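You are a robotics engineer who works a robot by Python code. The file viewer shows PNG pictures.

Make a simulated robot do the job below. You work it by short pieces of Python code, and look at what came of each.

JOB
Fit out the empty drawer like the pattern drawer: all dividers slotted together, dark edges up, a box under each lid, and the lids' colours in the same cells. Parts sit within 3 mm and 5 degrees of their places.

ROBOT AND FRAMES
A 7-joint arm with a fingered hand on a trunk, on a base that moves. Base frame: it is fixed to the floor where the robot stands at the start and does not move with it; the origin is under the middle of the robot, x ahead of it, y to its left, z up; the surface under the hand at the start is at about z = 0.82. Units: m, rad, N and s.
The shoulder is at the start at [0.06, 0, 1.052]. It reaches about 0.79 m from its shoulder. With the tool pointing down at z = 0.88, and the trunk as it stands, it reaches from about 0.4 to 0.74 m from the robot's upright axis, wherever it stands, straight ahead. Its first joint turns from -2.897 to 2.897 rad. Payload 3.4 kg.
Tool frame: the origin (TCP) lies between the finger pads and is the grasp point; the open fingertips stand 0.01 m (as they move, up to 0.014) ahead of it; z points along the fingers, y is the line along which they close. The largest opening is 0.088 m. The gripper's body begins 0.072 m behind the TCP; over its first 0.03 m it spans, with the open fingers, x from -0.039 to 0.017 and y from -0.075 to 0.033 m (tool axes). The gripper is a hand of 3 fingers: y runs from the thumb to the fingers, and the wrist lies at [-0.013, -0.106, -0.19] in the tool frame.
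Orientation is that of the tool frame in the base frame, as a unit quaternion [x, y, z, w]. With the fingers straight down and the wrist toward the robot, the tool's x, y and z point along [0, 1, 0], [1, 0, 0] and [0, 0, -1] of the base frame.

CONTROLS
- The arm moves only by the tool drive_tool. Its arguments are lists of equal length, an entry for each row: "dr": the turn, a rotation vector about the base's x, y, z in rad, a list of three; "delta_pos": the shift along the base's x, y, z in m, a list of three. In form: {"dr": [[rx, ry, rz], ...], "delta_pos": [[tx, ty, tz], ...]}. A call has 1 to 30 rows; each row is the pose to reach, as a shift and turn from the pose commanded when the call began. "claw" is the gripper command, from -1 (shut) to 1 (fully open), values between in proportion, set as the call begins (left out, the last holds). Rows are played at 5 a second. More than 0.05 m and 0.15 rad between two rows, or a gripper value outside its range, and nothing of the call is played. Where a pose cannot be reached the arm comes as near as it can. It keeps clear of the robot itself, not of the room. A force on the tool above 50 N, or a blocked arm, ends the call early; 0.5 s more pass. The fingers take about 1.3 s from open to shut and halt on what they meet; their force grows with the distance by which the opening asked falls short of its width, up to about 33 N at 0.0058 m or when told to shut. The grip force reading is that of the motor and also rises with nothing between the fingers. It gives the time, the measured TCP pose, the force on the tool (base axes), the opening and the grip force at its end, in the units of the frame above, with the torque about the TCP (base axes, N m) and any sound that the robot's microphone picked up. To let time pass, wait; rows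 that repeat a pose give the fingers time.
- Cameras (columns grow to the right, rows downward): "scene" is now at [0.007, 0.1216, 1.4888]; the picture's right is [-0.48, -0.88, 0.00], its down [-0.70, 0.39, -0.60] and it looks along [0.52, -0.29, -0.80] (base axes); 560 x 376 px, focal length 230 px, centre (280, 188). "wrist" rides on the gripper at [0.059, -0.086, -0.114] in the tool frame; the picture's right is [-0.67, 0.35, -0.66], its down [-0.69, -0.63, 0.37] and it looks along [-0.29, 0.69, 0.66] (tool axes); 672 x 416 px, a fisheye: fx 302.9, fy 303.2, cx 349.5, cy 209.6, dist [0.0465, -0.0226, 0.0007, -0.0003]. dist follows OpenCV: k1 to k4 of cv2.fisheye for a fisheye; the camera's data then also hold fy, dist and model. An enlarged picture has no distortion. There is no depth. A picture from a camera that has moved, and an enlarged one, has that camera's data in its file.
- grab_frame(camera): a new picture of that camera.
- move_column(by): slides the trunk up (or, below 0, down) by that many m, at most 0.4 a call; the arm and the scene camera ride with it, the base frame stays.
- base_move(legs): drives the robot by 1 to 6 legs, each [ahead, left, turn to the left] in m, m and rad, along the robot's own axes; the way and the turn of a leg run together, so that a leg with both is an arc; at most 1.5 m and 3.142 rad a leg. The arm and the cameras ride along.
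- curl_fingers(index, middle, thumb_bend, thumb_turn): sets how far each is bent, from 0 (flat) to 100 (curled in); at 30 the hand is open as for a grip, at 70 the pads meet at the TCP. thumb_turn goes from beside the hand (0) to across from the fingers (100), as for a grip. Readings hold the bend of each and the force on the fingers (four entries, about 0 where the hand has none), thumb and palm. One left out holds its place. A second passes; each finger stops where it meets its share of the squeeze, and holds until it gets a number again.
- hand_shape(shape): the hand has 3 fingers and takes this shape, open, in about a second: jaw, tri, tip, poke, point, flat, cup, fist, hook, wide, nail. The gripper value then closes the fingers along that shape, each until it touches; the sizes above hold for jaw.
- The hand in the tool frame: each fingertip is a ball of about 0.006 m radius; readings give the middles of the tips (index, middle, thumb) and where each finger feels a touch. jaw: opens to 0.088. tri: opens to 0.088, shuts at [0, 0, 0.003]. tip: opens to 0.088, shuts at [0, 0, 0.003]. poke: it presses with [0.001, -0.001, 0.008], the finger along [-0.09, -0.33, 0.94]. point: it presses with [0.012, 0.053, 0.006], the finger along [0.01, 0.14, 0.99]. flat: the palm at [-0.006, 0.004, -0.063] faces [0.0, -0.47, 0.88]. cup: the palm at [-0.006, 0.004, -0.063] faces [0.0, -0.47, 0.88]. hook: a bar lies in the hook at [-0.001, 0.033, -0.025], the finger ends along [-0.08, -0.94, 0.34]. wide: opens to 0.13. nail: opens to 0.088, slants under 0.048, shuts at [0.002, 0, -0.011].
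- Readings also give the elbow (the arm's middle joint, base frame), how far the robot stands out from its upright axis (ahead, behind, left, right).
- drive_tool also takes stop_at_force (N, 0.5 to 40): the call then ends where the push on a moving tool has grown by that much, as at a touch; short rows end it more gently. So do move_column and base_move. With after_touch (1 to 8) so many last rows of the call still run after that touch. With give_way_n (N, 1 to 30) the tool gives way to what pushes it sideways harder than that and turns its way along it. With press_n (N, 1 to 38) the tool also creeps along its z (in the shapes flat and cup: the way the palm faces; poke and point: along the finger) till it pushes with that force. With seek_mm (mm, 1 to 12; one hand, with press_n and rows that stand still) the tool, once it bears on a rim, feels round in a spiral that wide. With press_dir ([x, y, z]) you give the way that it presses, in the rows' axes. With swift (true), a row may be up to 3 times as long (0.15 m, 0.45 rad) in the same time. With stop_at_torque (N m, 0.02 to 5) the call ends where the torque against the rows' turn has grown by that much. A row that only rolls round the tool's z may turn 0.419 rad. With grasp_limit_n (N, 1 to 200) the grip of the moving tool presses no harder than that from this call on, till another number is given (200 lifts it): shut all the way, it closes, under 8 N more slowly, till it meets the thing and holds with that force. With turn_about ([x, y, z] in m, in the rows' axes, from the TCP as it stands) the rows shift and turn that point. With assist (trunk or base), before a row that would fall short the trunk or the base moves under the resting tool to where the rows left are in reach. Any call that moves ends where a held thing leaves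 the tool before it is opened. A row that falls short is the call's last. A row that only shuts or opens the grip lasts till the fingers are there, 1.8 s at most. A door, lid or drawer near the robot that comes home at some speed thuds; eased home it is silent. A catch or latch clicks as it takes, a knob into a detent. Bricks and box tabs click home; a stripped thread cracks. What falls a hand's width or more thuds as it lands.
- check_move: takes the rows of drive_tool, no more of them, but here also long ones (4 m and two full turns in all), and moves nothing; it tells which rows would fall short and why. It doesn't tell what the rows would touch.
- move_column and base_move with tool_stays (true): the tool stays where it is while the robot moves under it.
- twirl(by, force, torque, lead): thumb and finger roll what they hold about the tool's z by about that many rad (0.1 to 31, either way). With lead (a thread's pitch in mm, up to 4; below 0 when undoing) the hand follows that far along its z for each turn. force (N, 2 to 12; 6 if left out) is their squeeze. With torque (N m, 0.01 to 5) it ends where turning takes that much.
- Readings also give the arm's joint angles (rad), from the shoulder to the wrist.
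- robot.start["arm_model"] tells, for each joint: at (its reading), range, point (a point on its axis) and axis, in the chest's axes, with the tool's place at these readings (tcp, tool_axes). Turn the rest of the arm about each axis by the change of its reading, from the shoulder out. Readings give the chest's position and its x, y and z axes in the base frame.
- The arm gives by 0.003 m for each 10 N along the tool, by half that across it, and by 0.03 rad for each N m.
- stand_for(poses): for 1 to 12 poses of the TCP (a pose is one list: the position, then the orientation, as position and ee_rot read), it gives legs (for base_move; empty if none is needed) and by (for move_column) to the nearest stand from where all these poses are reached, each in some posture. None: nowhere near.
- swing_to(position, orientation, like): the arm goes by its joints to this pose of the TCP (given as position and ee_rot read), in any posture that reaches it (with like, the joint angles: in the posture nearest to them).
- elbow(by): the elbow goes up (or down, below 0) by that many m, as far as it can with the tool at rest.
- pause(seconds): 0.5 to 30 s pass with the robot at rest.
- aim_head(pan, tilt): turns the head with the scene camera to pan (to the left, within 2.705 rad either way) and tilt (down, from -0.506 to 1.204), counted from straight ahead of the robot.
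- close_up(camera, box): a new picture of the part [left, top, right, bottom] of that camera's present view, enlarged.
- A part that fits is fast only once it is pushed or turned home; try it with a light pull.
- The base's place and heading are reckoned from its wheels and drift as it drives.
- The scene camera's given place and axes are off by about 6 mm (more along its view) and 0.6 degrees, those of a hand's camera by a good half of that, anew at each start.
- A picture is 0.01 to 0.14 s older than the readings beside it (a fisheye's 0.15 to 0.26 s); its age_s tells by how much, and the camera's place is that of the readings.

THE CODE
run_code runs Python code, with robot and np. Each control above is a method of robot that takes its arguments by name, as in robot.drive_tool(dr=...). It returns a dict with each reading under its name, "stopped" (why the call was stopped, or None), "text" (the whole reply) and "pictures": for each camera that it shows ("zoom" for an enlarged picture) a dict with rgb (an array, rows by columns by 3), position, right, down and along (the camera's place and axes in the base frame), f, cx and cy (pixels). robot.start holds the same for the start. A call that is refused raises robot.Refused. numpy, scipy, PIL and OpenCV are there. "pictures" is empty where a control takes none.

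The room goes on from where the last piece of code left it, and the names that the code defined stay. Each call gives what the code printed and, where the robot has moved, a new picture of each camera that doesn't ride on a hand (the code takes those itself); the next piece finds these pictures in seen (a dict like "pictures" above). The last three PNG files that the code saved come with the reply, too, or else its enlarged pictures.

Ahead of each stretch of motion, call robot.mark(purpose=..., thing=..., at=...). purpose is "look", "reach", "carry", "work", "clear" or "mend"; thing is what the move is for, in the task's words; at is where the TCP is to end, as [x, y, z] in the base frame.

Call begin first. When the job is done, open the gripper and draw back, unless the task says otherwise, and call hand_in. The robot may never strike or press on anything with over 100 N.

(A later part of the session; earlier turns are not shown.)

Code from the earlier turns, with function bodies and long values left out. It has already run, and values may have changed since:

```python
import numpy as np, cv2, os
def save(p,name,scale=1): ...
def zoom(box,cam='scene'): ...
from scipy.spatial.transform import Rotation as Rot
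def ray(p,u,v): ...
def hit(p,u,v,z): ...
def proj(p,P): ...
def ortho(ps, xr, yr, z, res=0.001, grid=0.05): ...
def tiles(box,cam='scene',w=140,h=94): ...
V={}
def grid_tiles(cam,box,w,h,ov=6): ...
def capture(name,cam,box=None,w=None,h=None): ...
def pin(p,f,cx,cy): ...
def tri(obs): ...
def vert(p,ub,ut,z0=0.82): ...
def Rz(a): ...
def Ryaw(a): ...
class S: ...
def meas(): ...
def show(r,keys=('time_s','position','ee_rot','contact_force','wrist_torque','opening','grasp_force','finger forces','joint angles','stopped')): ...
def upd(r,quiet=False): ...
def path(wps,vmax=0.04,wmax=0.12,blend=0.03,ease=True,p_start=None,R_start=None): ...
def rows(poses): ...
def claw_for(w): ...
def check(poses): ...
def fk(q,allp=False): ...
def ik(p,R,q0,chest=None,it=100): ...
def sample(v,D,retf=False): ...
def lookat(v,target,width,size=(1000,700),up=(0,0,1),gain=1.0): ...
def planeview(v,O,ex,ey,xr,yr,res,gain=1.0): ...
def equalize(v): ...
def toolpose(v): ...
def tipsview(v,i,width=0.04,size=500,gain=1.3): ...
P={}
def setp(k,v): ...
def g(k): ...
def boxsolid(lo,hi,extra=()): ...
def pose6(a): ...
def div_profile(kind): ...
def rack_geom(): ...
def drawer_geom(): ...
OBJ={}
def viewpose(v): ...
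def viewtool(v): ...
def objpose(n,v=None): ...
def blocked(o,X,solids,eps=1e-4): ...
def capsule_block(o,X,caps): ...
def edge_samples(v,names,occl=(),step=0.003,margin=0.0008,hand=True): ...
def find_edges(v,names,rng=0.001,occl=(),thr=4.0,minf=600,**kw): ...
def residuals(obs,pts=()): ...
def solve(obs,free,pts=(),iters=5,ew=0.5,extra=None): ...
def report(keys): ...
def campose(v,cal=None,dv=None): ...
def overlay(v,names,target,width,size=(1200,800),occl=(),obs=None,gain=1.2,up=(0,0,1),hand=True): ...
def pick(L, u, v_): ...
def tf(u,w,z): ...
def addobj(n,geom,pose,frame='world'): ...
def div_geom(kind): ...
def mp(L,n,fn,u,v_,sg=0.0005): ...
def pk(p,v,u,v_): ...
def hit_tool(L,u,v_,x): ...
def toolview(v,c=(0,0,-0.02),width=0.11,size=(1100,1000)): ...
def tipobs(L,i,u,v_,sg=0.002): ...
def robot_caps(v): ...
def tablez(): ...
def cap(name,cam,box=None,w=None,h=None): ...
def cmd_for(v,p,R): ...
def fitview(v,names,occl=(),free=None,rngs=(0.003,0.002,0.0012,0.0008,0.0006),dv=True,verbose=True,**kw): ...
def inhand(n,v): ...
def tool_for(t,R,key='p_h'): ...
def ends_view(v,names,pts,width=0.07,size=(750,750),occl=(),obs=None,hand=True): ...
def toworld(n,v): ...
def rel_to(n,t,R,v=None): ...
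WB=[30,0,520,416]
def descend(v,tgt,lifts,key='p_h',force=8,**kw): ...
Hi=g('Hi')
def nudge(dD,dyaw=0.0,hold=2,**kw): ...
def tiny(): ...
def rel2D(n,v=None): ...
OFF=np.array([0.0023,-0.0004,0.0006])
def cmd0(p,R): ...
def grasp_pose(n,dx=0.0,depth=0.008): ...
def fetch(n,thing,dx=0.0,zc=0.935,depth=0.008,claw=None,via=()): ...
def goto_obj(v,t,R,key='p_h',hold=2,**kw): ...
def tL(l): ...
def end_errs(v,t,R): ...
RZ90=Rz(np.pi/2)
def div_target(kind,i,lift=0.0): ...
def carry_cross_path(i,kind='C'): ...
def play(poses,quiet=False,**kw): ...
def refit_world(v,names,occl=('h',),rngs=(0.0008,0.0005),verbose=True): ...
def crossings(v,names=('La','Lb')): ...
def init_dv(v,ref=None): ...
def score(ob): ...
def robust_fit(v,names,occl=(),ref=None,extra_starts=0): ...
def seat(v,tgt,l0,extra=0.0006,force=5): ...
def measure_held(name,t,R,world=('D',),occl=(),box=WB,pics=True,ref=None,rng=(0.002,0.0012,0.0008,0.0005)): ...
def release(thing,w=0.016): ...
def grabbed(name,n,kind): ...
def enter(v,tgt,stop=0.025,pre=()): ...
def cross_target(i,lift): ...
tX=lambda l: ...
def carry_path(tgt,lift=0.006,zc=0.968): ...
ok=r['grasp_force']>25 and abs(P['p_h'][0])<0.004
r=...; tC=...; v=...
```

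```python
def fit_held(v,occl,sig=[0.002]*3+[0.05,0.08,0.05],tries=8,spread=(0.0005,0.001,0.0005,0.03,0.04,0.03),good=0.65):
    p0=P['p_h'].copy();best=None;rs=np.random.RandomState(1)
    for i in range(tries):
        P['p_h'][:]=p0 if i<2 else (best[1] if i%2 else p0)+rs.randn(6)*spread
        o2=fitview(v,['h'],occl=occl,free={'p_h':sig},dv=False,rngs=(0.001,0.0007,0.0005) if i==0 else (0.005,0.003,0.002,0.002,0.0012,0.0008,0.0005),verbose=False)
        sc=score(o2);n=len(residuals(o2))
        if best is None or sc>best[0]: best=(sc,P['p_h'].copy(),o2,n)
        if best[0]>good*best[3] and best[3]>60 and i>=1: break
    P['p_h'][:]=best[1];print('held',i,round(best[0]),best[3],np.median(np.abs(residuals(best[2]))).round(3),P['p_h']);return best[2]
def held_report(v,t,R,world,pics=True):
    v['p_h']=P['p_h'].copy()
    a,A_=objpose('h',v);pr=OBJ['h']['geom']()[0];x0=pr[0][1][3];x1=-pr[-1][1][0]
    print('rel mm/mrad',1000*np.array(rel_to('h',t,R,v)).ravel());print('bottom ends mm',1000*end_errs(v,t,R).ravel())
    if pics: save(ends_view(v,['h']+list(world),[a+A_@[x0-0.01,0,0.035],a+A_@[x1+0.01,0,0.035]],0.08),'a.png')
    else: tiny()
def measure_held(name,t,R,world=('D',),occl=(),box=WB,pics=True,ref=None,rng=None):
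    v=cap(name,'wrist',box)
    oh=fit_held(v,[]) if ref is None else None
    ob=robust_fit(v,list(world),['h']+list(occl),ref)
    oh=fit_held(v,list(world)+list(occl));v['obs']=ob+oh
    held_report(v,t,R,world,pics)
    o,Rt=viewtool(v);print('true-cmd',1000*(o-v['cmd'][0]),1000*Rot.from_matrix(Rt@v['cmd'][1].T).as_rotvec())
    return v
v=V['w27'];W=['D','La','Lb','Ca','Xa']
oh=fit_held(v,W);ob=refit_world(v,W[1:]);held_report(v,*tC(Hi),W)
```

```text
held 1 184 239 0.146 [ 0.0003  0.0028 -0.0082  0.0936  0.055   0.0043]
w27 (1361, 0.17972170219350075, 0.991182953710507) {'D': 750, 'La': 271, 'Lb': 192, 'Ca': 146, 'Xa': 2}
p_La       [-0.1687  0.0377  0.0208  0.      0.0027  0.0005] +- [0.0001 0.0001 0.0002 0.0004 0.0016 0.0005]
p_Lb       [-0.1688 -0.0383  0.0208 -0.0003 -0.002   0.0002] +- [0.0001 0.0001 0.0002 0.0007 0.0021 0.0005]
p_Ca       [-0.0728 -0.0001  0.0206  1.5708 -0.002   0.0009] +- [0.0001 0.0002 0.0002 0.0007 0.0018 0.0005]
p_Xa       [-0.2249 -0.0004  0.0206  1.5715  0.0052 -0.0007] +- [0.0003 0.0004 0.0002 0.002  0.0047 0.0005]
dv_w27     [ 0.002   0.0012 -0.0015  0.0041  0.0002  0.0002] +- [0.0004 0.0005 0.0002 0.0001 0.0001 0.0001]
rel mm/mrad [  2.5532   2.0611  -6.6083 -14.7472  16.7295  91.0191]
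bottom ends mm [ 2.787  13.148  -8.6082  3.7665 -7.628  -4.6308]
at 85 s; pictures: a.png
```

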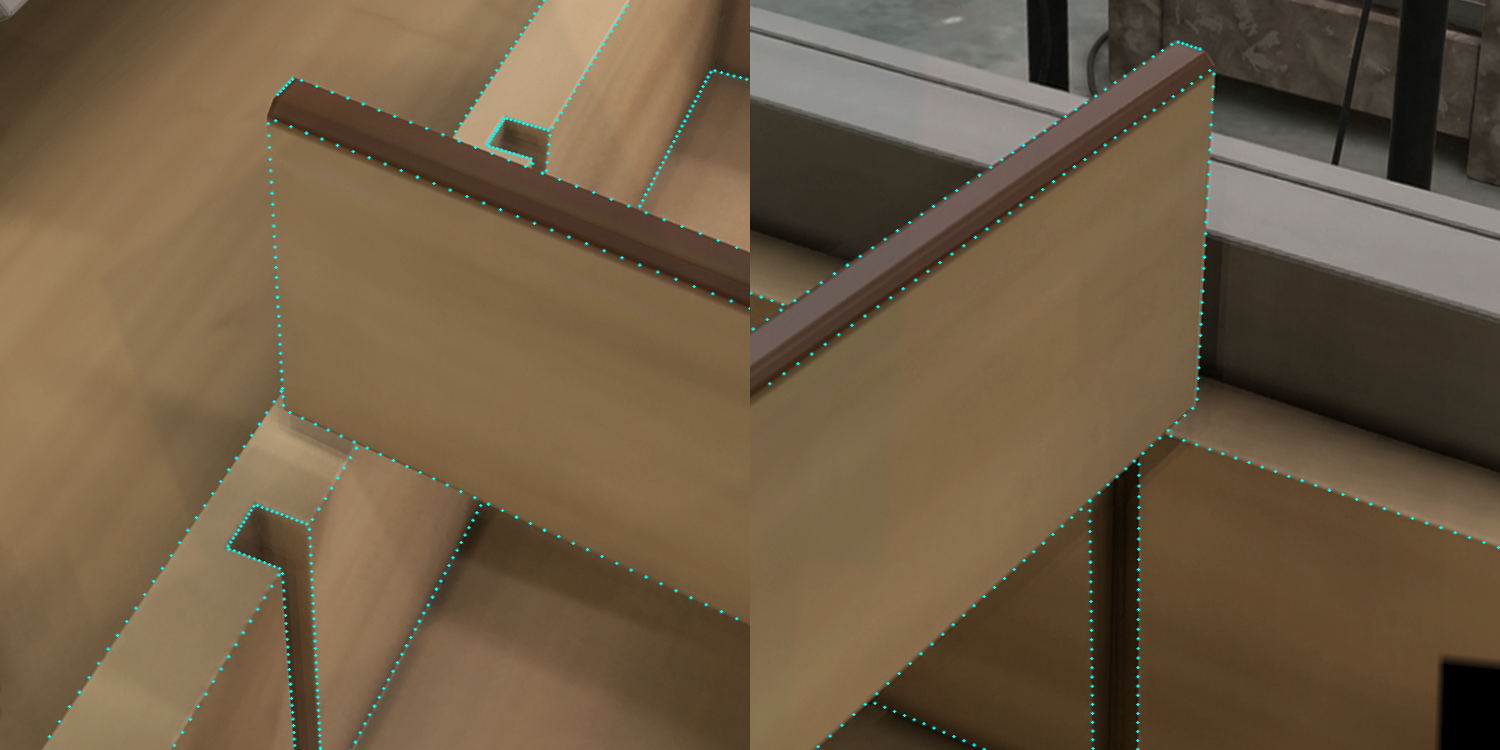

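```python
r=goto_obj(V['w27'],*tC(Hi+0.003),wmax=0.05)
v=measure_held('w28',*tC(Hi),world=W,pics=False,ref=V['w27'])
e=end_errs(v,*tC(Hi))
if np.abs(e[:,:2]).max()<0.0025 and e[:,2].max()<-0.0008:
    r=enter(v,tC);print(r.get('mean force'),r['touch'])
    v=measure_held('w29',*tC(0.025),world=W,pics=False,ref=V['w28'])
    ob=refit_world(v,['La','Lb'],occl=['h','Ca','Xa']);print(1000*np.array(rel_to('h',*tC(0.025),v)))
    save(crossings(v),'a.png')
```

```text
time_s 86.4 | position [0.3157, -0.3179, 0.9365] | ee_rot [0.991, -0.129, -0.01, 0.027] | contact_force [-0.1, 0.3, -0.3] | wrist_torque [-0.02, -0.01, -0.01] | opening 0.0 | grasp_force 32.7 | finger forces [20.1, 12.1, 0.0, 0.1, 32.3, 0.0] | joint angles [-0.529, 0.632, -1.358, 2.091, -0.037, 0.578, 1.176] | stopped None
   start 1036 0.211 [ 0.0004 -0.0011 -0.0016  0.0024 -0.0009  0.0009]
held 1 181 242 0.191 [ 0.0003  0.0026 -0.0083  0.1028  0.0494 -0.0042]
rel mm/mrad [-0.7252 -0.5535 -2.9322 -8.7285 -7.3447 12.3072]
bottom ends mm [-1.0708  1.2505 -2.1007 -1.0473 -1.5739 -3.7696]
true-cmd [ 3.8105 -1.067   0.6218] [-2.0197  1.8789 -5.3394]
time_s 89.2 | position [0.3161, -0.318, 0.9024] | ee_rot [0.992, -0.122, -0.002, 0.022] | contact_force [-0.8, 0.2, 0.2] | wrist_torque [-0.03, -0.04, 0.0] | opening 0.0006 | grasp_force 32.9 | finger forces [19.6, 13.0, 0.0, 0.0, 32.7, 0.0] | joint angles [-0.438, 0.677, -1.246, 2.117, 0.01, 0.475, 1.18] | stopped stopped in row 11: the force on the tool changed by as much as was asked; the commanded pose now lies on the row's line, as far along as the tool got
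STOPPED stopped in row 11: the force on the tool changed by as much as was asked; the commanded pose now lies on the row's line, as far along as the tool got
None [[0.0049, 0.0037, 0.0022], [-0.009, 0.0026, 0.0015], [-0.0004, -0.0029, 0.0027]]
   start 757 0.343 [-0.0001 -0.0044 -0.0001  0.0014  0.      0.0012]
   start 758 0.344 [-0.0001 -0.0043 -0.0001  0.0014  0.      0.0012]
   start 757 0.342 [-0.0001 -0.0044 -0.0001  0.0014  0.      0.0012]
held 7 19 55 0.697 [ 0.0004  0.0029 -0.0131  0.0716  0.1501  0.0329]
rel mm/mrad [  0.6366  -0.2122 -14.3213 107.3206  38.6939 -36.6445]
bottom ends mm [  2.1276  -9.0225 -19.2574   2.4523  -1.1291  -9.9718]
true-cmd [ 5.1883 -0.9912  0.3921] [-0.548  -3.1298  0.9819]
w29 (1033, 0.19709591322702735, 0.9970958373668926) {'D': 635, 'La': 270, 'Lb': 128}
p_La       [-0.1686  0.038   0.0209 -0.0002  0.0088  0.0004] +- [0.0002 0.0001 0.0002 0.0004 0.0015 0.0005]
p_Lb       [-0.1686 -0.0383  0.0208 -0.0008 -0.0028  0.0002] +- [0.0001 0.0001 0.0002 0.001  0.0022 0.0005]
dv_w29     [ 0.0001 -0.0032 -0.0004  0.0016 -0.      0.0011] +- [0.0003 0.0006 0.0003 0.0001 0.0001 0.0001]
[[  0.6631  -0.1187 -14.3062]
 [107.1108  37.5892 -36.3395]]
at 89 s; pictures: scene, z.png, a.png
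```

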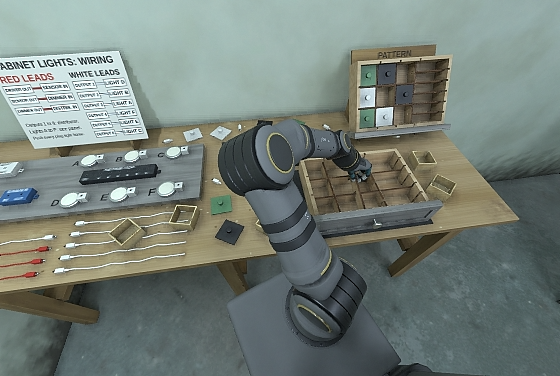

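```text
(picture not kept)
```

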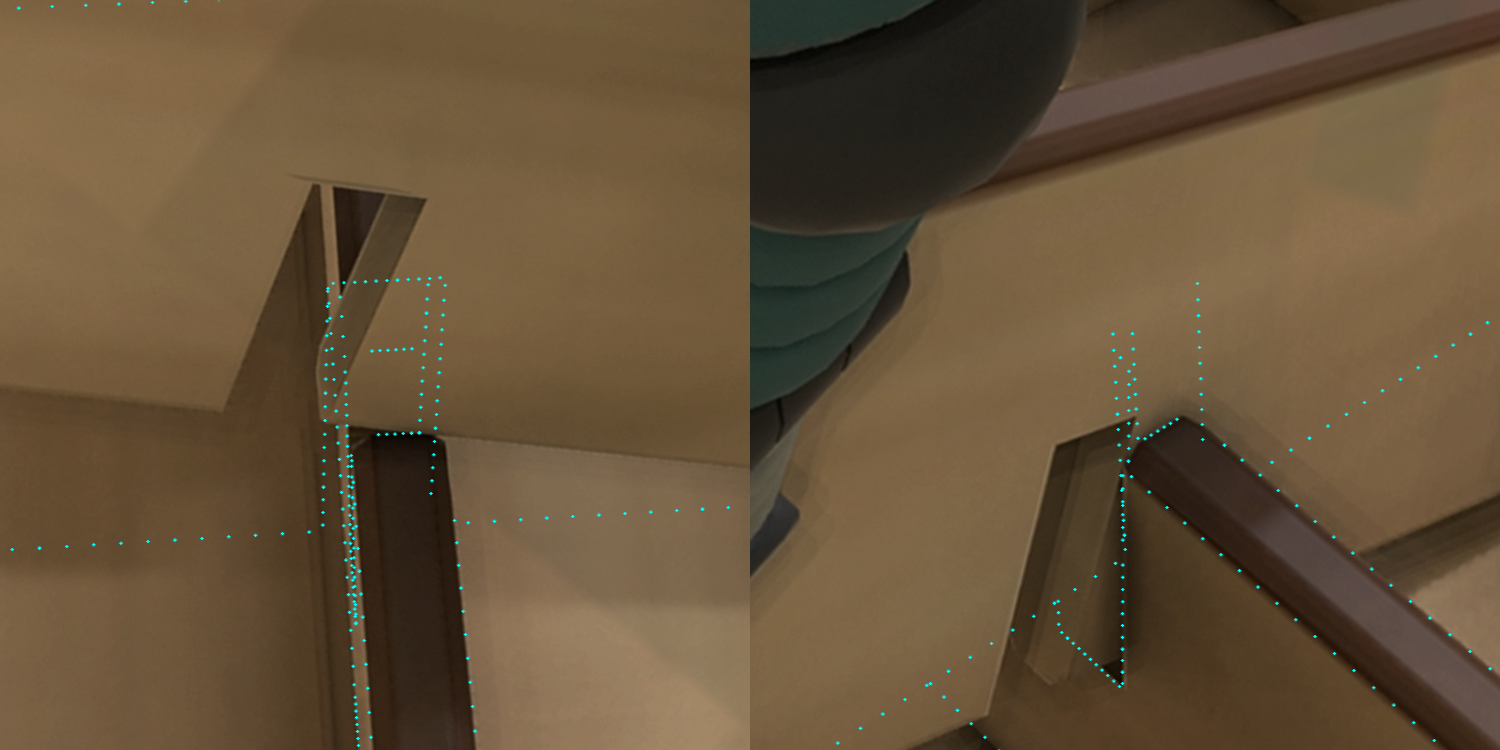

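```python
v=V['w29'];save(v['full'],'b.png',1.5)
P['p_h'][:]=[0.0,0.0025,-0.0083,0.1,0.05,0.27]
oh=fit_held(v,W,sig=[0.003]*3+[0.05,0.08,0.08],tries=14,spread=(0.002,0.001,0.001,0.02,0.03,0.03));held_report(v,*tC(Hi),W)
t,R=objpose('h',v);save(overlay(v,['h']+W,t+R@[0.0,0,0.03],0.3,(1500,900),up=(0,0,1),gain=1.4),'c.png')
```

```text
held 1 186 234 0.178 [-0.0027  0.0019 -0.0089  0.0992  0.0477  0.2727]
rel mm/mrad [ -2.5677  -0.6689  30.5715   5.5054 280.3703 -13.6203]
bottom ends mm [ 5.4384 -2.4504 -2.8647 14.3973  0.451  60.4821]
at 89 s; pictures: b.png, a.png, c.png
```

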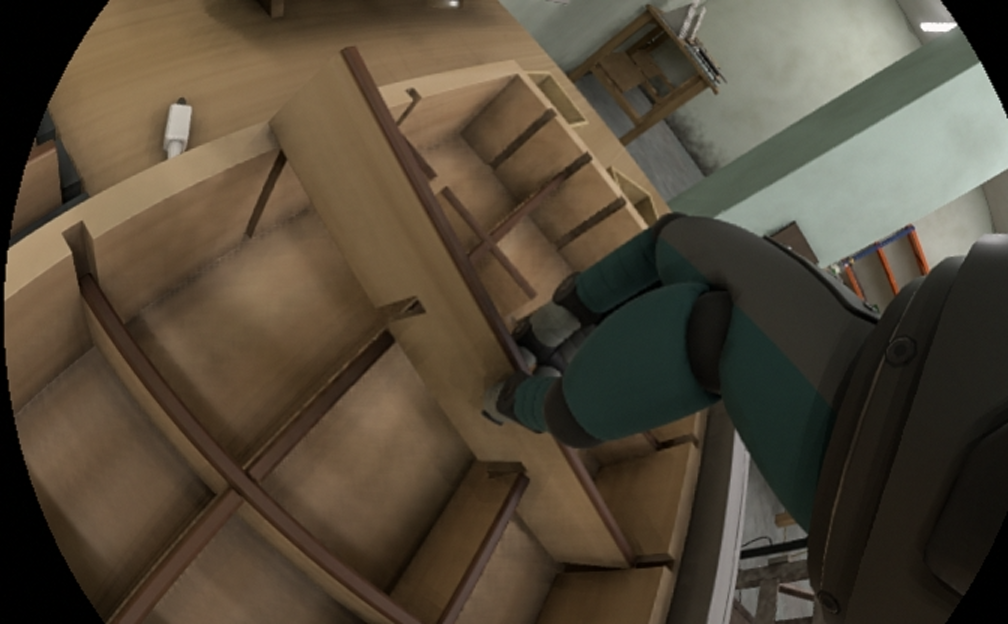

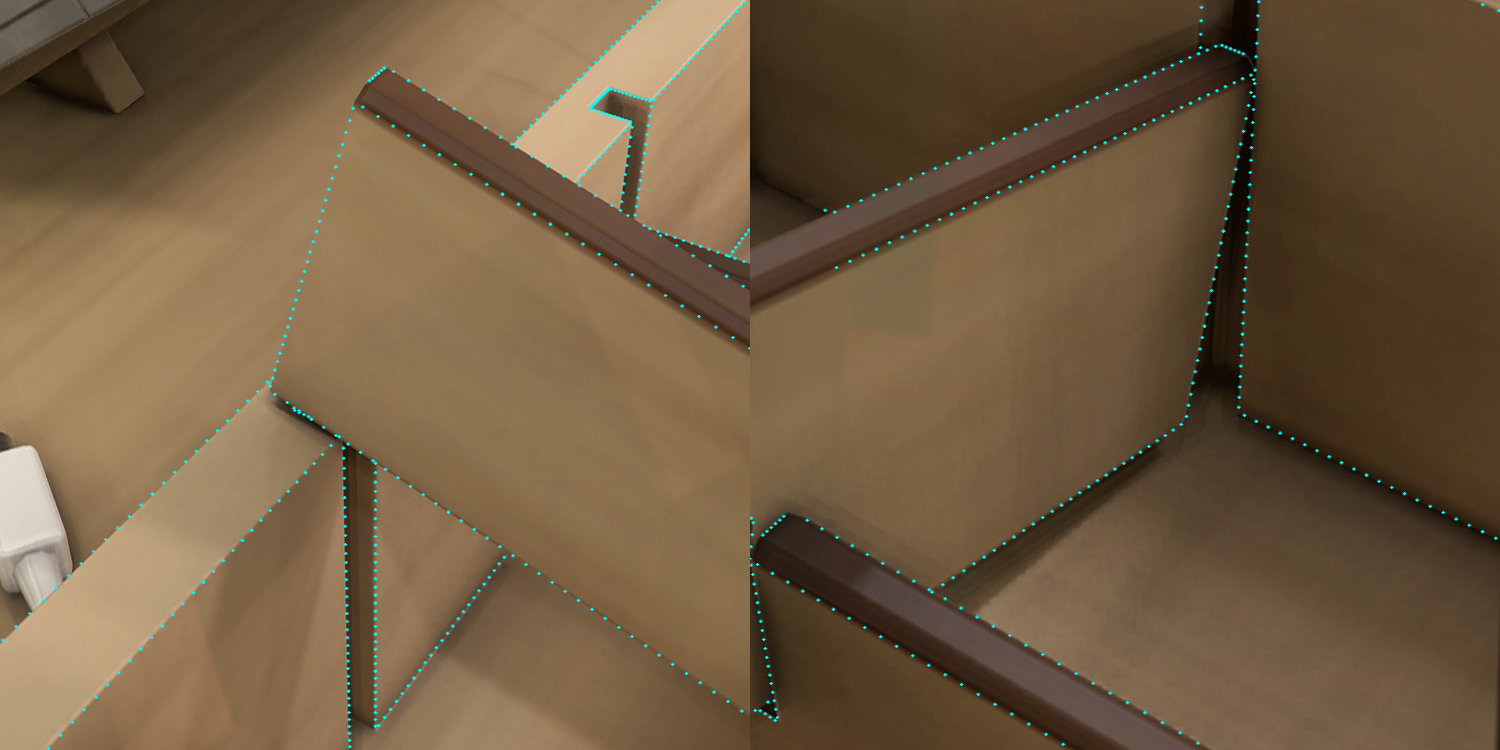

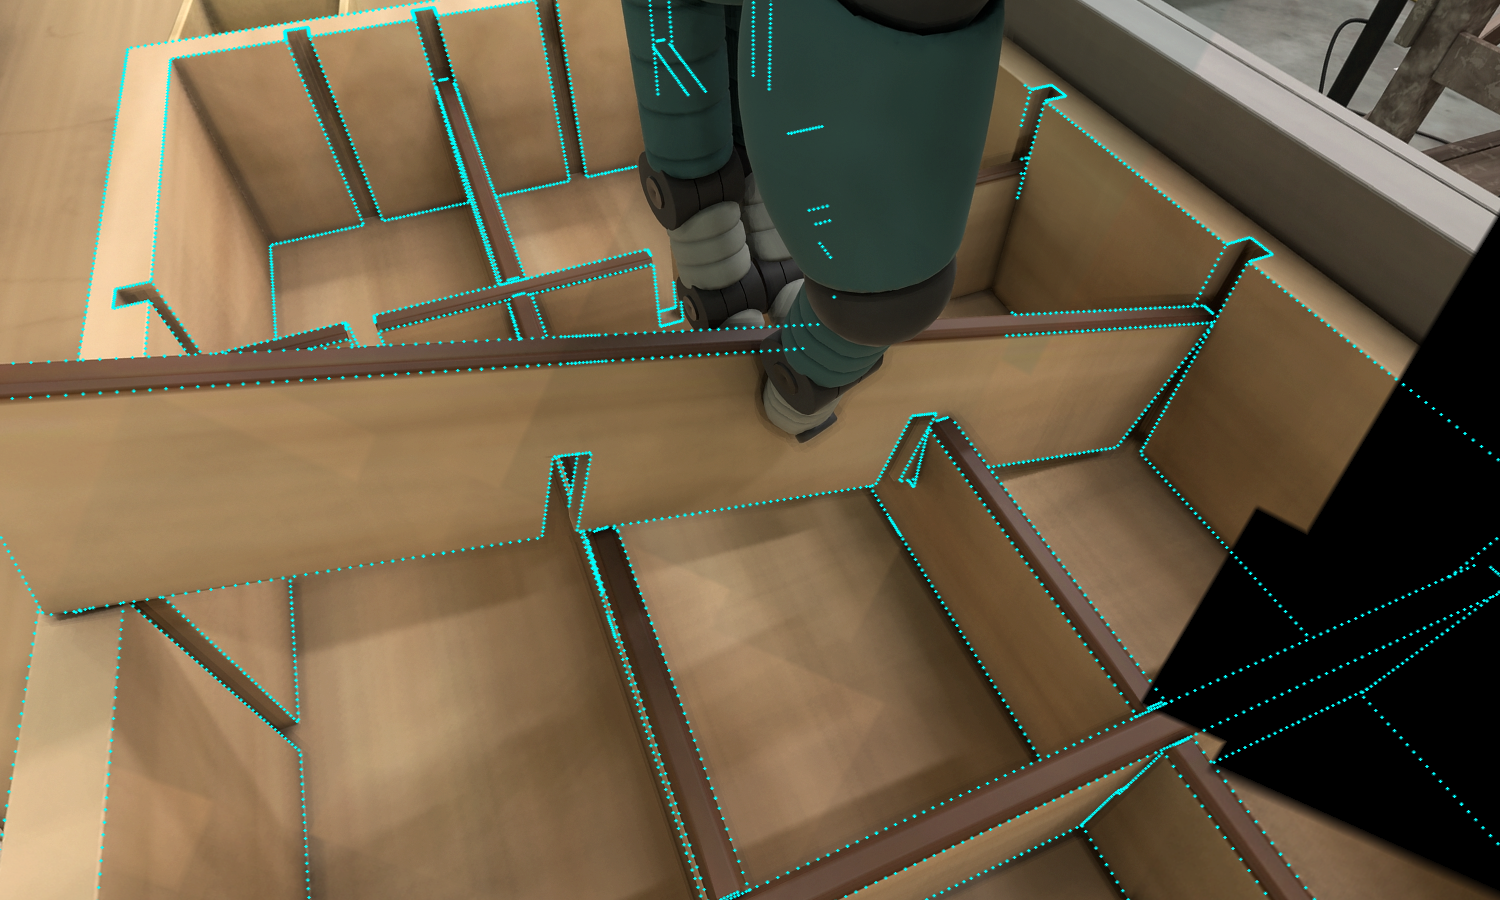

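```python
v=V['w29'];t0,R0t=tC(Hi);a,A_=objpose('h',v);cor=np.array([g('LC')/2,0,g('H')])
c0=R0t.T@(a+A_@cor-t0)-cor;M=R0t.T@A_;yaw0=np.arctan2(M[1,0],M[0,0]);rv=Rot.from_matrix(Rz(-yaw0)@M).as_rotvec();print(c0,yaw0,rv)
ps=[]
for s in [0,0.04,0.12,0.24,0.38,0.52,0.66,0.79,0.9,0.97,1,1,1,1]:
    k=len(ps);f=1 if k<10 else (0.4 if k==10 else 0)
    th=rv[1]*(1-s);c=np.array([c0[0]*min(1,(1-s)*2.5),c0[1]*f,c0[2]*(1-s)-0.0025-0.001*s])
    Rd=R0t@Rz(yaw0*f)@Rot.from_rotvec([rv[0]*f,th,0]).as_matrix();td=t0+R0t@(cor+c)-Rd@cor
    ps.append(cmd_for(v,*tool_for(td,Rd)))
print(np.array([np.r_[p-S.p,Rot.from_matrix(R@S.R.T).as_rotvec()] for p,R in ps]));c=check(ps);print(c)
if c.startswith('every'):
    robot.mark(purpose='mend',thing='last cross divider',at=[float(x) for x in ps[-1][0]+OFF])
    r=play(ps,stop_at_force=6)
    v=measure_held('w30',*tC(Hi),world=W,ref=None)
```

```text
[ 0.0054 -0.0025 -0.0029] -0.013190855049103117 [ 0.0037  0.2804 -0.0005]
[[ 0.      0.0001  0.0025  0.0001 -0.     -0.0005]
 [ 0.0001  0.      0.0038  0.0038  0.0106 -0.0005]
 [ 0.0002 -0.      0.0063  0.0112  0.0317 -0.0004]
 [ 0.0004 -0.0001  0.0101  0.0223  0.0635 -0.0004]
 [ 0.0009 -0.0003  0.0145  0.0353  0.1005 -0.0003]
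 [ 0.0016 -0.0005  0.0189  0.0483  0.1376 -0.0002]
 [ 0.0016 -0.0005  0.0233  0.0613  0.1746 -0.0002]
 [ 0.0009 -0.0003  0.0273  0.0734  0.209  -0.0001]
 [ 0.0004 -0.0001  0.0307  0.0836  0.2381 -0.0001]
 [ 0.0001  0.      0.0328  0.0901  0.2566 -0.    ]
 [-0.0001 -0.0004  0.0337  0.0918  0.2649 -0.0082]
 [-0.0002 -0.0007  0.0337  0.0912  0.2652 -0.0136]
 [-0.0002 -0.0007  0.0337  0.0912  0.2652 -0.0136]
 [-0.0002 -0.0007  0.0337  0.0912  0.2652 -0.0136]]
every row is in reach
fingertips at the last pose, as now bent (base frame): [[0.317, -0.325, 0.933], [0.306, -0.321, 0.937], [0.317, -0.313, 0.935]]
time_s 93.1 | position [0.3161, -0.3185, 0.9363] | ee_rot [0.982, -0.123, -0.142, -0.006] | contact_force [-2.3, 0.8, 0.4] | wrist_torque [0.01, -0.05, -0.02] | opening 0.0005 | grasp_force 33.1 | finger forces [18.2, 13.9, 0.0, 0.1, 32.3, 0.0] | joint angles [-0.342, 0.73, -1.196, 1.864, -0.056, 0.86, 1.049] | stopped None
held 1 177 239 0.21 [-0.0027  0.0015 -0.0089  0.0703  0.039   0.2455]
   start 430 0.318 [ 0.0002  0.0006 -0.0003  0.0028 -0.0008  0.0011]
   start 851 0.335 [ 0.0001  0.0013  0.0002  0.0049 -0.0015  0.001 ]
   start 227 0.76 [-0.0096 -0.0201  0.0037 -0.0037  0.002   0.0009]
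held 1 177 239 0.204 [-0.0027  0.0015 -0.0089  0.0703  0.039   0.2455]
rel mm/mrad [ -0.3606  -0.2759  -3.7984  -4.8697 -33.274  -34.305 ]
bottom ends mm [-1.9886 -3.9459 -0.0075 -1.7272  3.8851 -7.6403]
true-cmd [ 4.8418 -1.0162  0.6718] [-1.9561  3.6993  6.5495]
at 93 s; pictures: scene, a.png
```

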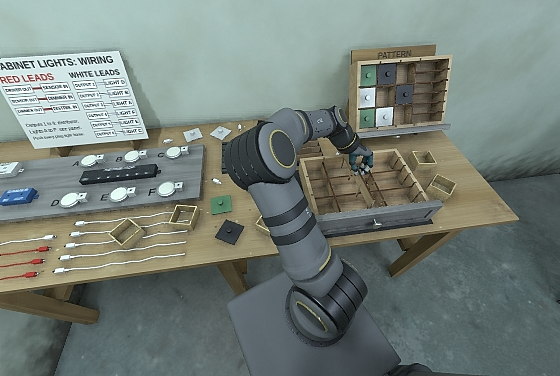

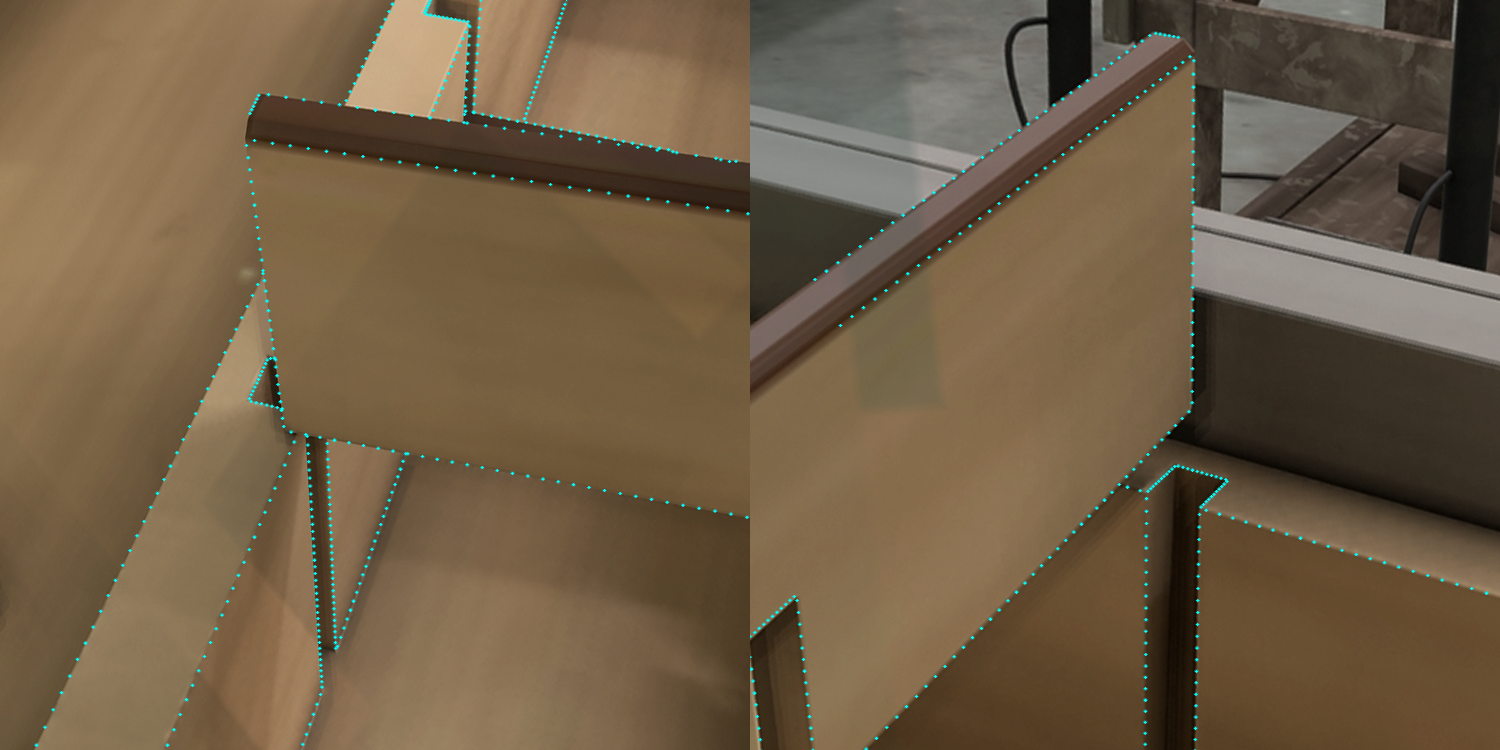

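```python
robot.mark(purpose='carry',thing='last cross divider',at=[float(x) for x in tool_for(*tC(0))[0]])
v=V['w30'];pc,Rc_=cmd_for(v,*tool_for(*tC(Hi+0.0035)))
Rm=Rot.from_rotvec(Rot.from_matrix(Rc_@S.R.T).as_rotvec()*0.4).as_matrix()@S.R
r=play([(S.p+(pc-S.p)*0.4+[0,0,0.001],Rm)]+[(pc,Rc_)]*3)
v=measure_held('w31',*tC(Hi),world=W,ref=V['w30'])
```

```text
time_s 94.3 | position [0.3185, -0.319, 0.9356] | ee_rot [0.982, -0.141, -0.123, -0.007] | contact_force [0.3, 0.2, -0.5] | wrist_torque [0.03, 0.0, 0.0] | opening 0.0006 | grasp_force 32.6 | finger forces [17.7, 14.7, 0.0, 0.1, 32.4, 0.0] | joint angles [-0.344, 0.728, -1.203, 1.866, -0.038, 0.862, 1.08] | stopped None
   start 847 0.334 [ 0.0007  0.0011 -0.0007  0.0039  0.     -0.    ]
   start 847 0.335 [ 0.0008  0.0011 -0.0007  0.0039  0.     -0.    ]
   start 847 0.336 [ 0.0007  0.0011 -0.0007  0.0039  0.     -0.    ]
held 1 188 243 0.151 [-0.0018  0.0009 -0.009   0.0699  0.0127  0.1826]
rel mm/mrad [  2.3711  -1.1553  -3.0459 -26.2081 -61.9733   0.0788]
bottom ends mm [ -0.6433   0.1284   3.9395  -0.2039  -0.0755 -10.2356]
true-cmd [ 6.5594 -1.0137  0.385 ] [-2.6001  2.9934  4.0061]
at 94 s; pictures: scene, a.png
```

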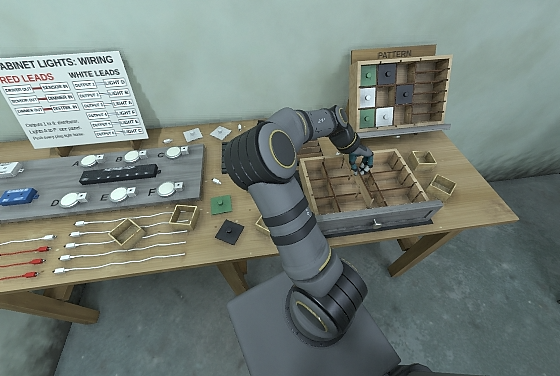

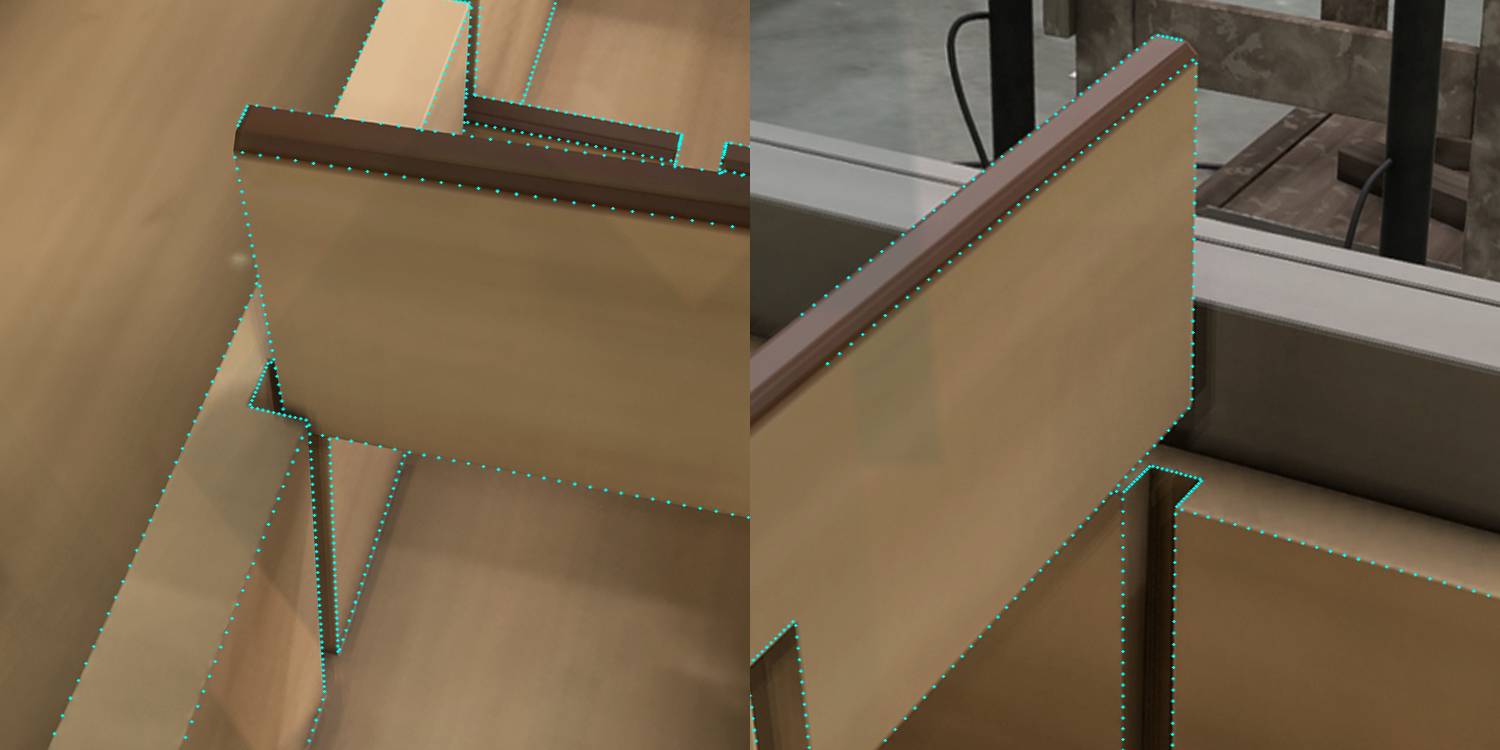

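```python
v=V['w31'];pc,Rc_=cmd_for(v,*tool_for(*tC(Hi-0.005)))
ps=path([(pc,Rc_)],vmax=0.003,wmax=0.025);r=play(ps+[ps[-1]]*2,stop_at_force=6)
v=measure_held('w32',*tC(Hi),world=W,ref=V['w31'])
```

```text
time_s 96.0 | position [0.316, -0.3195, 0.9301] | ee_rot [0.986, -0.139, -0.091, -0.016] | contact_force [-0.5, 0.2, -0.3] | wrist_torque [0.0, 0.01, 0.02] | opening 0.0006 | grasp_force 33.0 | finger forces [17.5, 14.6, 0.0, 0.0, 32.0, 0.0] | joint angles [-0.349, 0.689, -1.206, 1.923, -0.016, 0.784, 1.086] | stopped None
   start 901 0.361 [ 0.0008  0.0012  0.      0.0047 -0.0009  0.0013]
   start 901 0.361 [ 0.0007  0.0012  0.      0.0047 -0.0009  0.0013]
   start 186 0.934 [-0.0068 -0.0138  0.007  -0.0022  0.0022  0.0012]
held 1 204 244 0.136 [-0.0018  0.0009 -0.009   0.0709  0.0081  0.1795]
rel mm/mrad [-0.869  -0.1004  5.1171 -1.3752 -2.4754  0.0648]
bottom ends mm [-0.9811 -0.0307  5.4002 -0.9804 -0.0459  4.8336]
true-cmd [ 5.7325 -0.6326  0.2984] [0.128  1.163  4.3935]
at 96 s; pictures: scene, a.png
```

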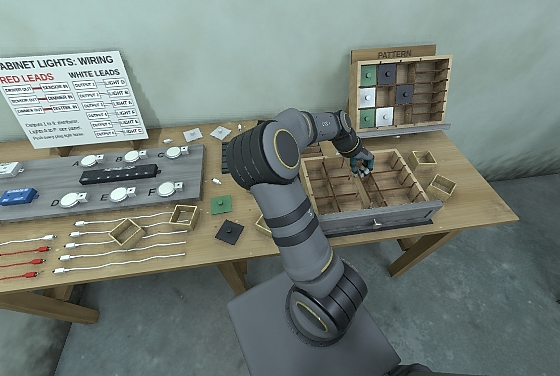

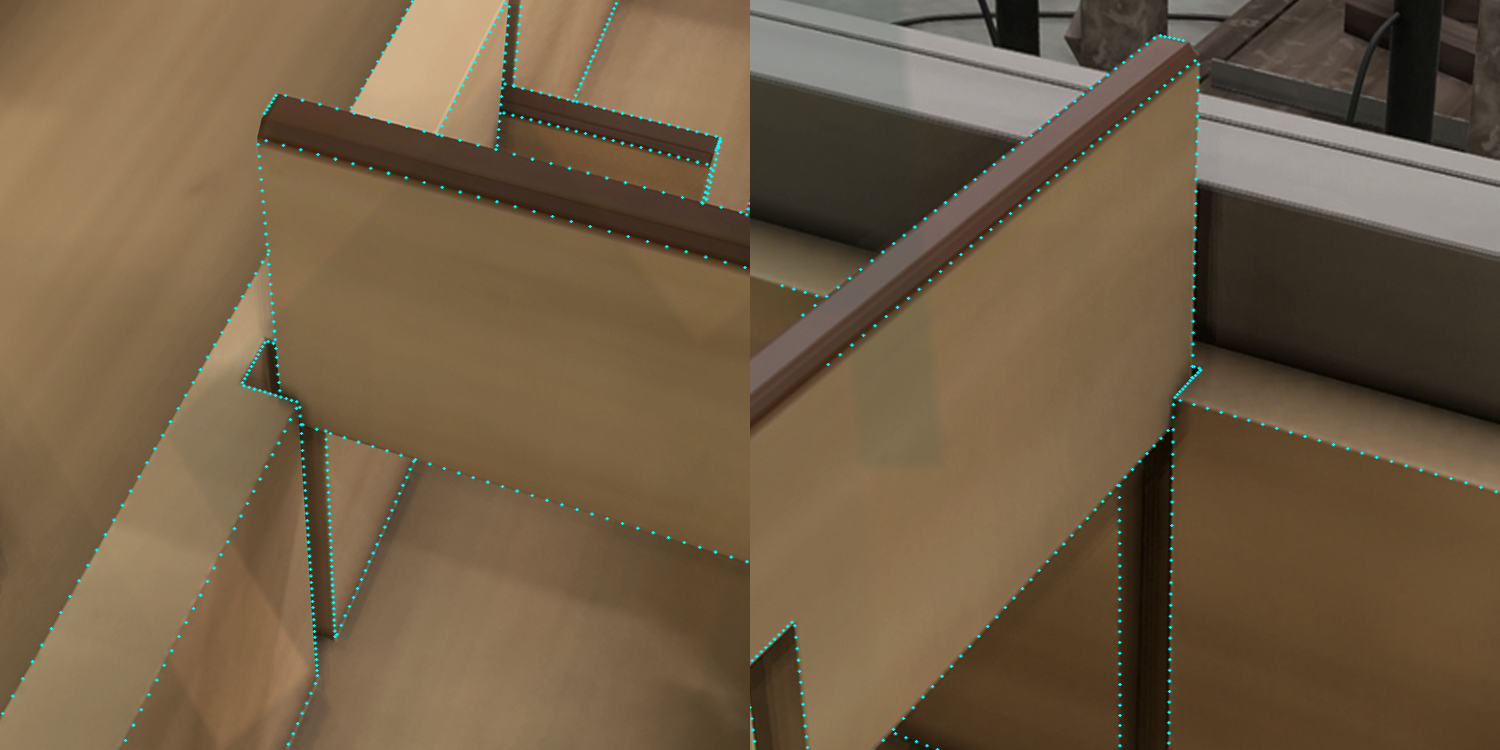

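```python
v=V['w32'];ob=refit_world(v,W[1:])
def sink(v,tgt,l1,step=0.005):
    t,R=tgt(0);a,A_=objpose('h',v);e=R.T@(a+A_@[0,0,0.033]-t)-[0,0,0.033];l=-e[2];print('corr',-1000*e[:2],l)
    base=S.p-R@[e[0],e[1],0];ls=[l-0.002]+list(np.arange(l-0.002-step,l1+0.001,-step))+[l1]*3
    return play([(base+[0,0,x-l],S.R) for x in ls],stop_at_force=5)
r=sink(v,tC,0.025);print(r.get('mean force'))
v=measure_held('w33',*tC(0.025),world=W,pics=False,ref=V['w32'])
ob=refit_world(v,['La','Lb'],occl=['h','Ca','Xa']);print(1000*np.array(rel_to('h',*tC(0.025),v)))
save(crossings(v),'a.png')
```

```text
w32 (1566, 0.18565152227049098, 0.9961685823754789) {'D': 773, 'La': 280, 'Lb': 195, 'Ca': 186, 'Xa': 132}
p_La       [-0.1686  0.0377  0.0208  0.0001  0.0018  0.0004] +- [0.0001 0.0001 0.0002 0.0004 0.0015 0.0005]
p_Lb       [-0.1684 -0.0383  0.0208 -0.0003 -0.0034  0.0001] +- [0.0001 0.0001 0.0002 0.0007 0.0021 0.0005]
p_Ca       [-0.0728 -0.0002  0.0206  1.5707 -0.0028  0.0009] +- [0.0001 0.0002 0.0002 0.0006 0.0017 0.0005]
p_Xa       [-0.2247 -0.0003  0.0206  1.5719  0.0052 -0.0006] +- [0.0002 0.0001 0.0002 0.0013 0.0049 0.0005]
dv_w32     [ 0.0003  0.0006  0.0003  0.0045 -0.0007  0.0012] +- [0.0003 0.0005 0.0002 0.0001 0.0001 0.0001]
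corr [0.9439 0.0391] 0.06045580927633351
time_s 98.2 | position [0.3156, -0.3195, 0.8941] | ee_rot [0.986, -0.138, -0.091, -0.016] | contact_force [-0.7, -0.4, -0.7] | wrist_torque [-0.01, 0.05, 0.06] | opening 0.0 | grasp_force 32.6 | finger forces [17.6, 15.0, 0.0, 0.0, 31.7, 0.1] | joint angles [-0.291, 0.761, -1.127, 1.939, 0.028, 0.705, 1.108] | stopped None
[-0.3, -0.92, 0.02]
   start 1017 0.247 [0.     0.0014 0.0006 0.0028 0.0011 0.001 ]
   start 1017 0.246 [0.     0.0014 0.0006 0.0028 0.0011 0.001 ]
   start 1017 0.246 [0.     0.0014 0.0006 0.0028 0.0011 0.001 ]
held 1 134 198 0.209 [-0.0016  0.0008 -0.0089  0.0718  0.0005  0.1681]
rel mm/mrad [  0.3984   0.1193  -0.3872  -9.0759 -14.3481  -0.4911]
bottom ends mm [-0.2608  0.4803  1.2486 -0.2372  0.5778 -2.0361]
true-cmd [ 5.7291 -0.8277  0.7029] [0.2802 1.6718 5.1845]
w33 (1084, 0.22096516586264237, 0.9944649446494465) {'D': 679, 'La': 270, 'Lb': 135}
p_La       [-0.1686  0.0376  0.0208 -0.0001  0.0001  0.0003] +- [0.0001 0.0001 0.0001 0.0004 0.0015 0.0005]
p_Lb       [-0.1685 -0.0384  0.0208 -0.0006 -0.0049  0.0002] +- [0.0001 0.0002 0.0002 0.0009 0.0024 0.0005]
dv_w33     [0.0001 0.0009 0.0008 0.0027 0.0011 0.0011] +- [0.0003 0.0006 0.0003 0.0001 0.0001 0.0001]
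[[  0.3827   0.109   -0.4303]
 [ -8.77   -13.8973  -0.6709]]
at 98 s; pictures: scene, z.png, a.png
```

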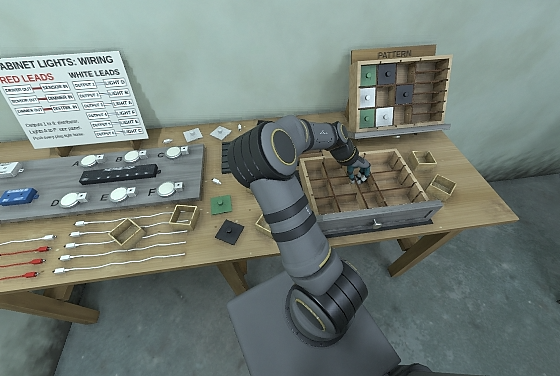

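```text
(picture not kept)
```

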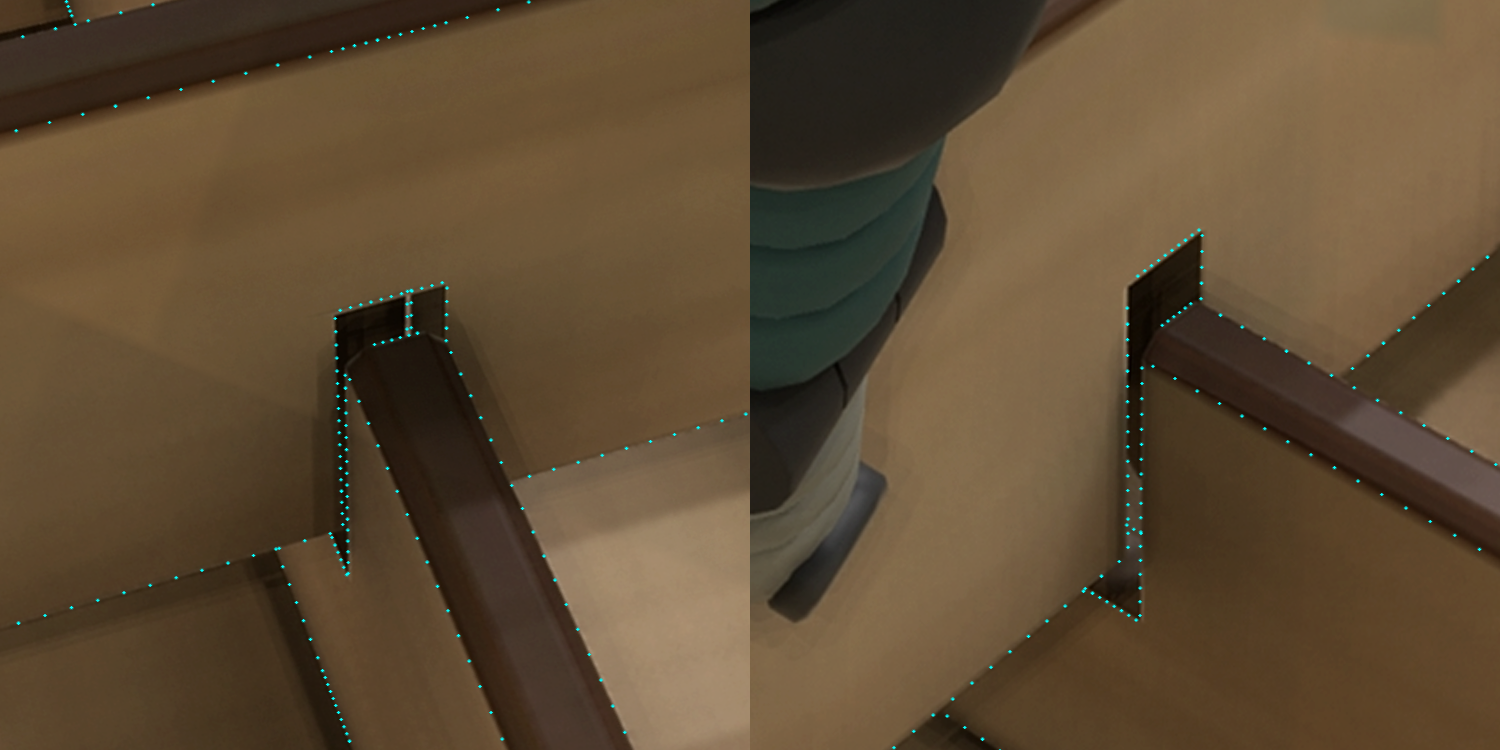

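```python
def seat(v,tgt,l0,extra=0.0006,force=5,zl=0.042):
    t,R=tgt(l0);a,A_=objpose('h',v);e=R.T@(a+A_@[0,0,0.028]-t)-[0,0,0.028];e[0]=(R.T@(a+A_@[0,0,zl]-t))[0];print('corr mm',-1000*e)
    base=S.p-R@[e[0],e[1],0];l=l0-e[2]
    ls=[l-0.0003,l-0.0012,l-0.0024,l-0.0036,l-0.005]+list(np.arange(l-0.009,0.003,-0.004))+[0.002,0.0005,-extra,-extra,-extra]
    return play([(base+[0,0,x-l],S.R) for x in ls],stop_at_force=force)
r=seat(V['w33'],tC,0.025,extra=0.0008);print(r.get('mean force'))
v=measure_held('w34',*tC(0),world=W,pics=False,ref=V['w33'])
save(v['full'],'b.png',1.5)
```

```text
corr mm [ 0.2008 -0.3546  0.434 ]
time_s 100.1 | position [0.3159, -0.3198, 0.8912] | ee_rot [0.986, -0.139, -0.091, -0.016] | contact_force [-0.4, -1.1, 1.5] | wrist_torque [0.03, 0.0, -0.01] | opening 0.0002 | grasp_force 33.1 | finger forces [19.5, 14.1, 0.0, 0.1, 33.1, 0.1] | joint angles [-0.286, 0.768, -1.121, 1.943, 0.031, 0.696, 1.11] | stopped stopped in row 7: the force on the tool changed by as much as was asked; the commanded pose now lies on the row's line, as far along as the tool got
STOPPED stopped in row 7: the force on the tool changed by as much as was asked; the commanded pose now lies on the row's line, as far along as the tool got
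None
   start 923 0.308 [-0.0004 -0.0001  0.0021  0.0025 -0.0006  0.0001]
   start 923 0.309 [-0.0004 -0.0001  0.0021  0.0025 -0.0006  0.0001]
   start 923 0.307 [-0.0004 -0.0001  0.0021  0.0025 -0.0006  0.0001]
held 1 138 191 0.198 [-0.0022  0.0009 -0.0088  0.0683  0.0022  0.1856]
rel mm/mrad [ -0.5126   0.4689 -21.7637  -5.8183   5.68    -3.721 ]
bottom ends mm [ -0.2584   0.3032 -22.414   -0.2531   1.1587 -21.1163]
true-cmd [ 4.7282 -0.8578 -1.7545] [-3.2757 -4.134   0.9952]
at 100 s; pictures: scene, z.png, b.png
```

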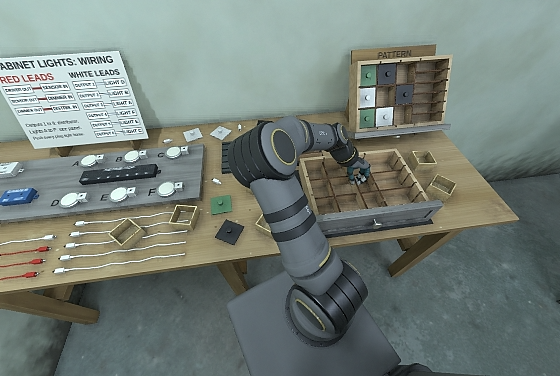

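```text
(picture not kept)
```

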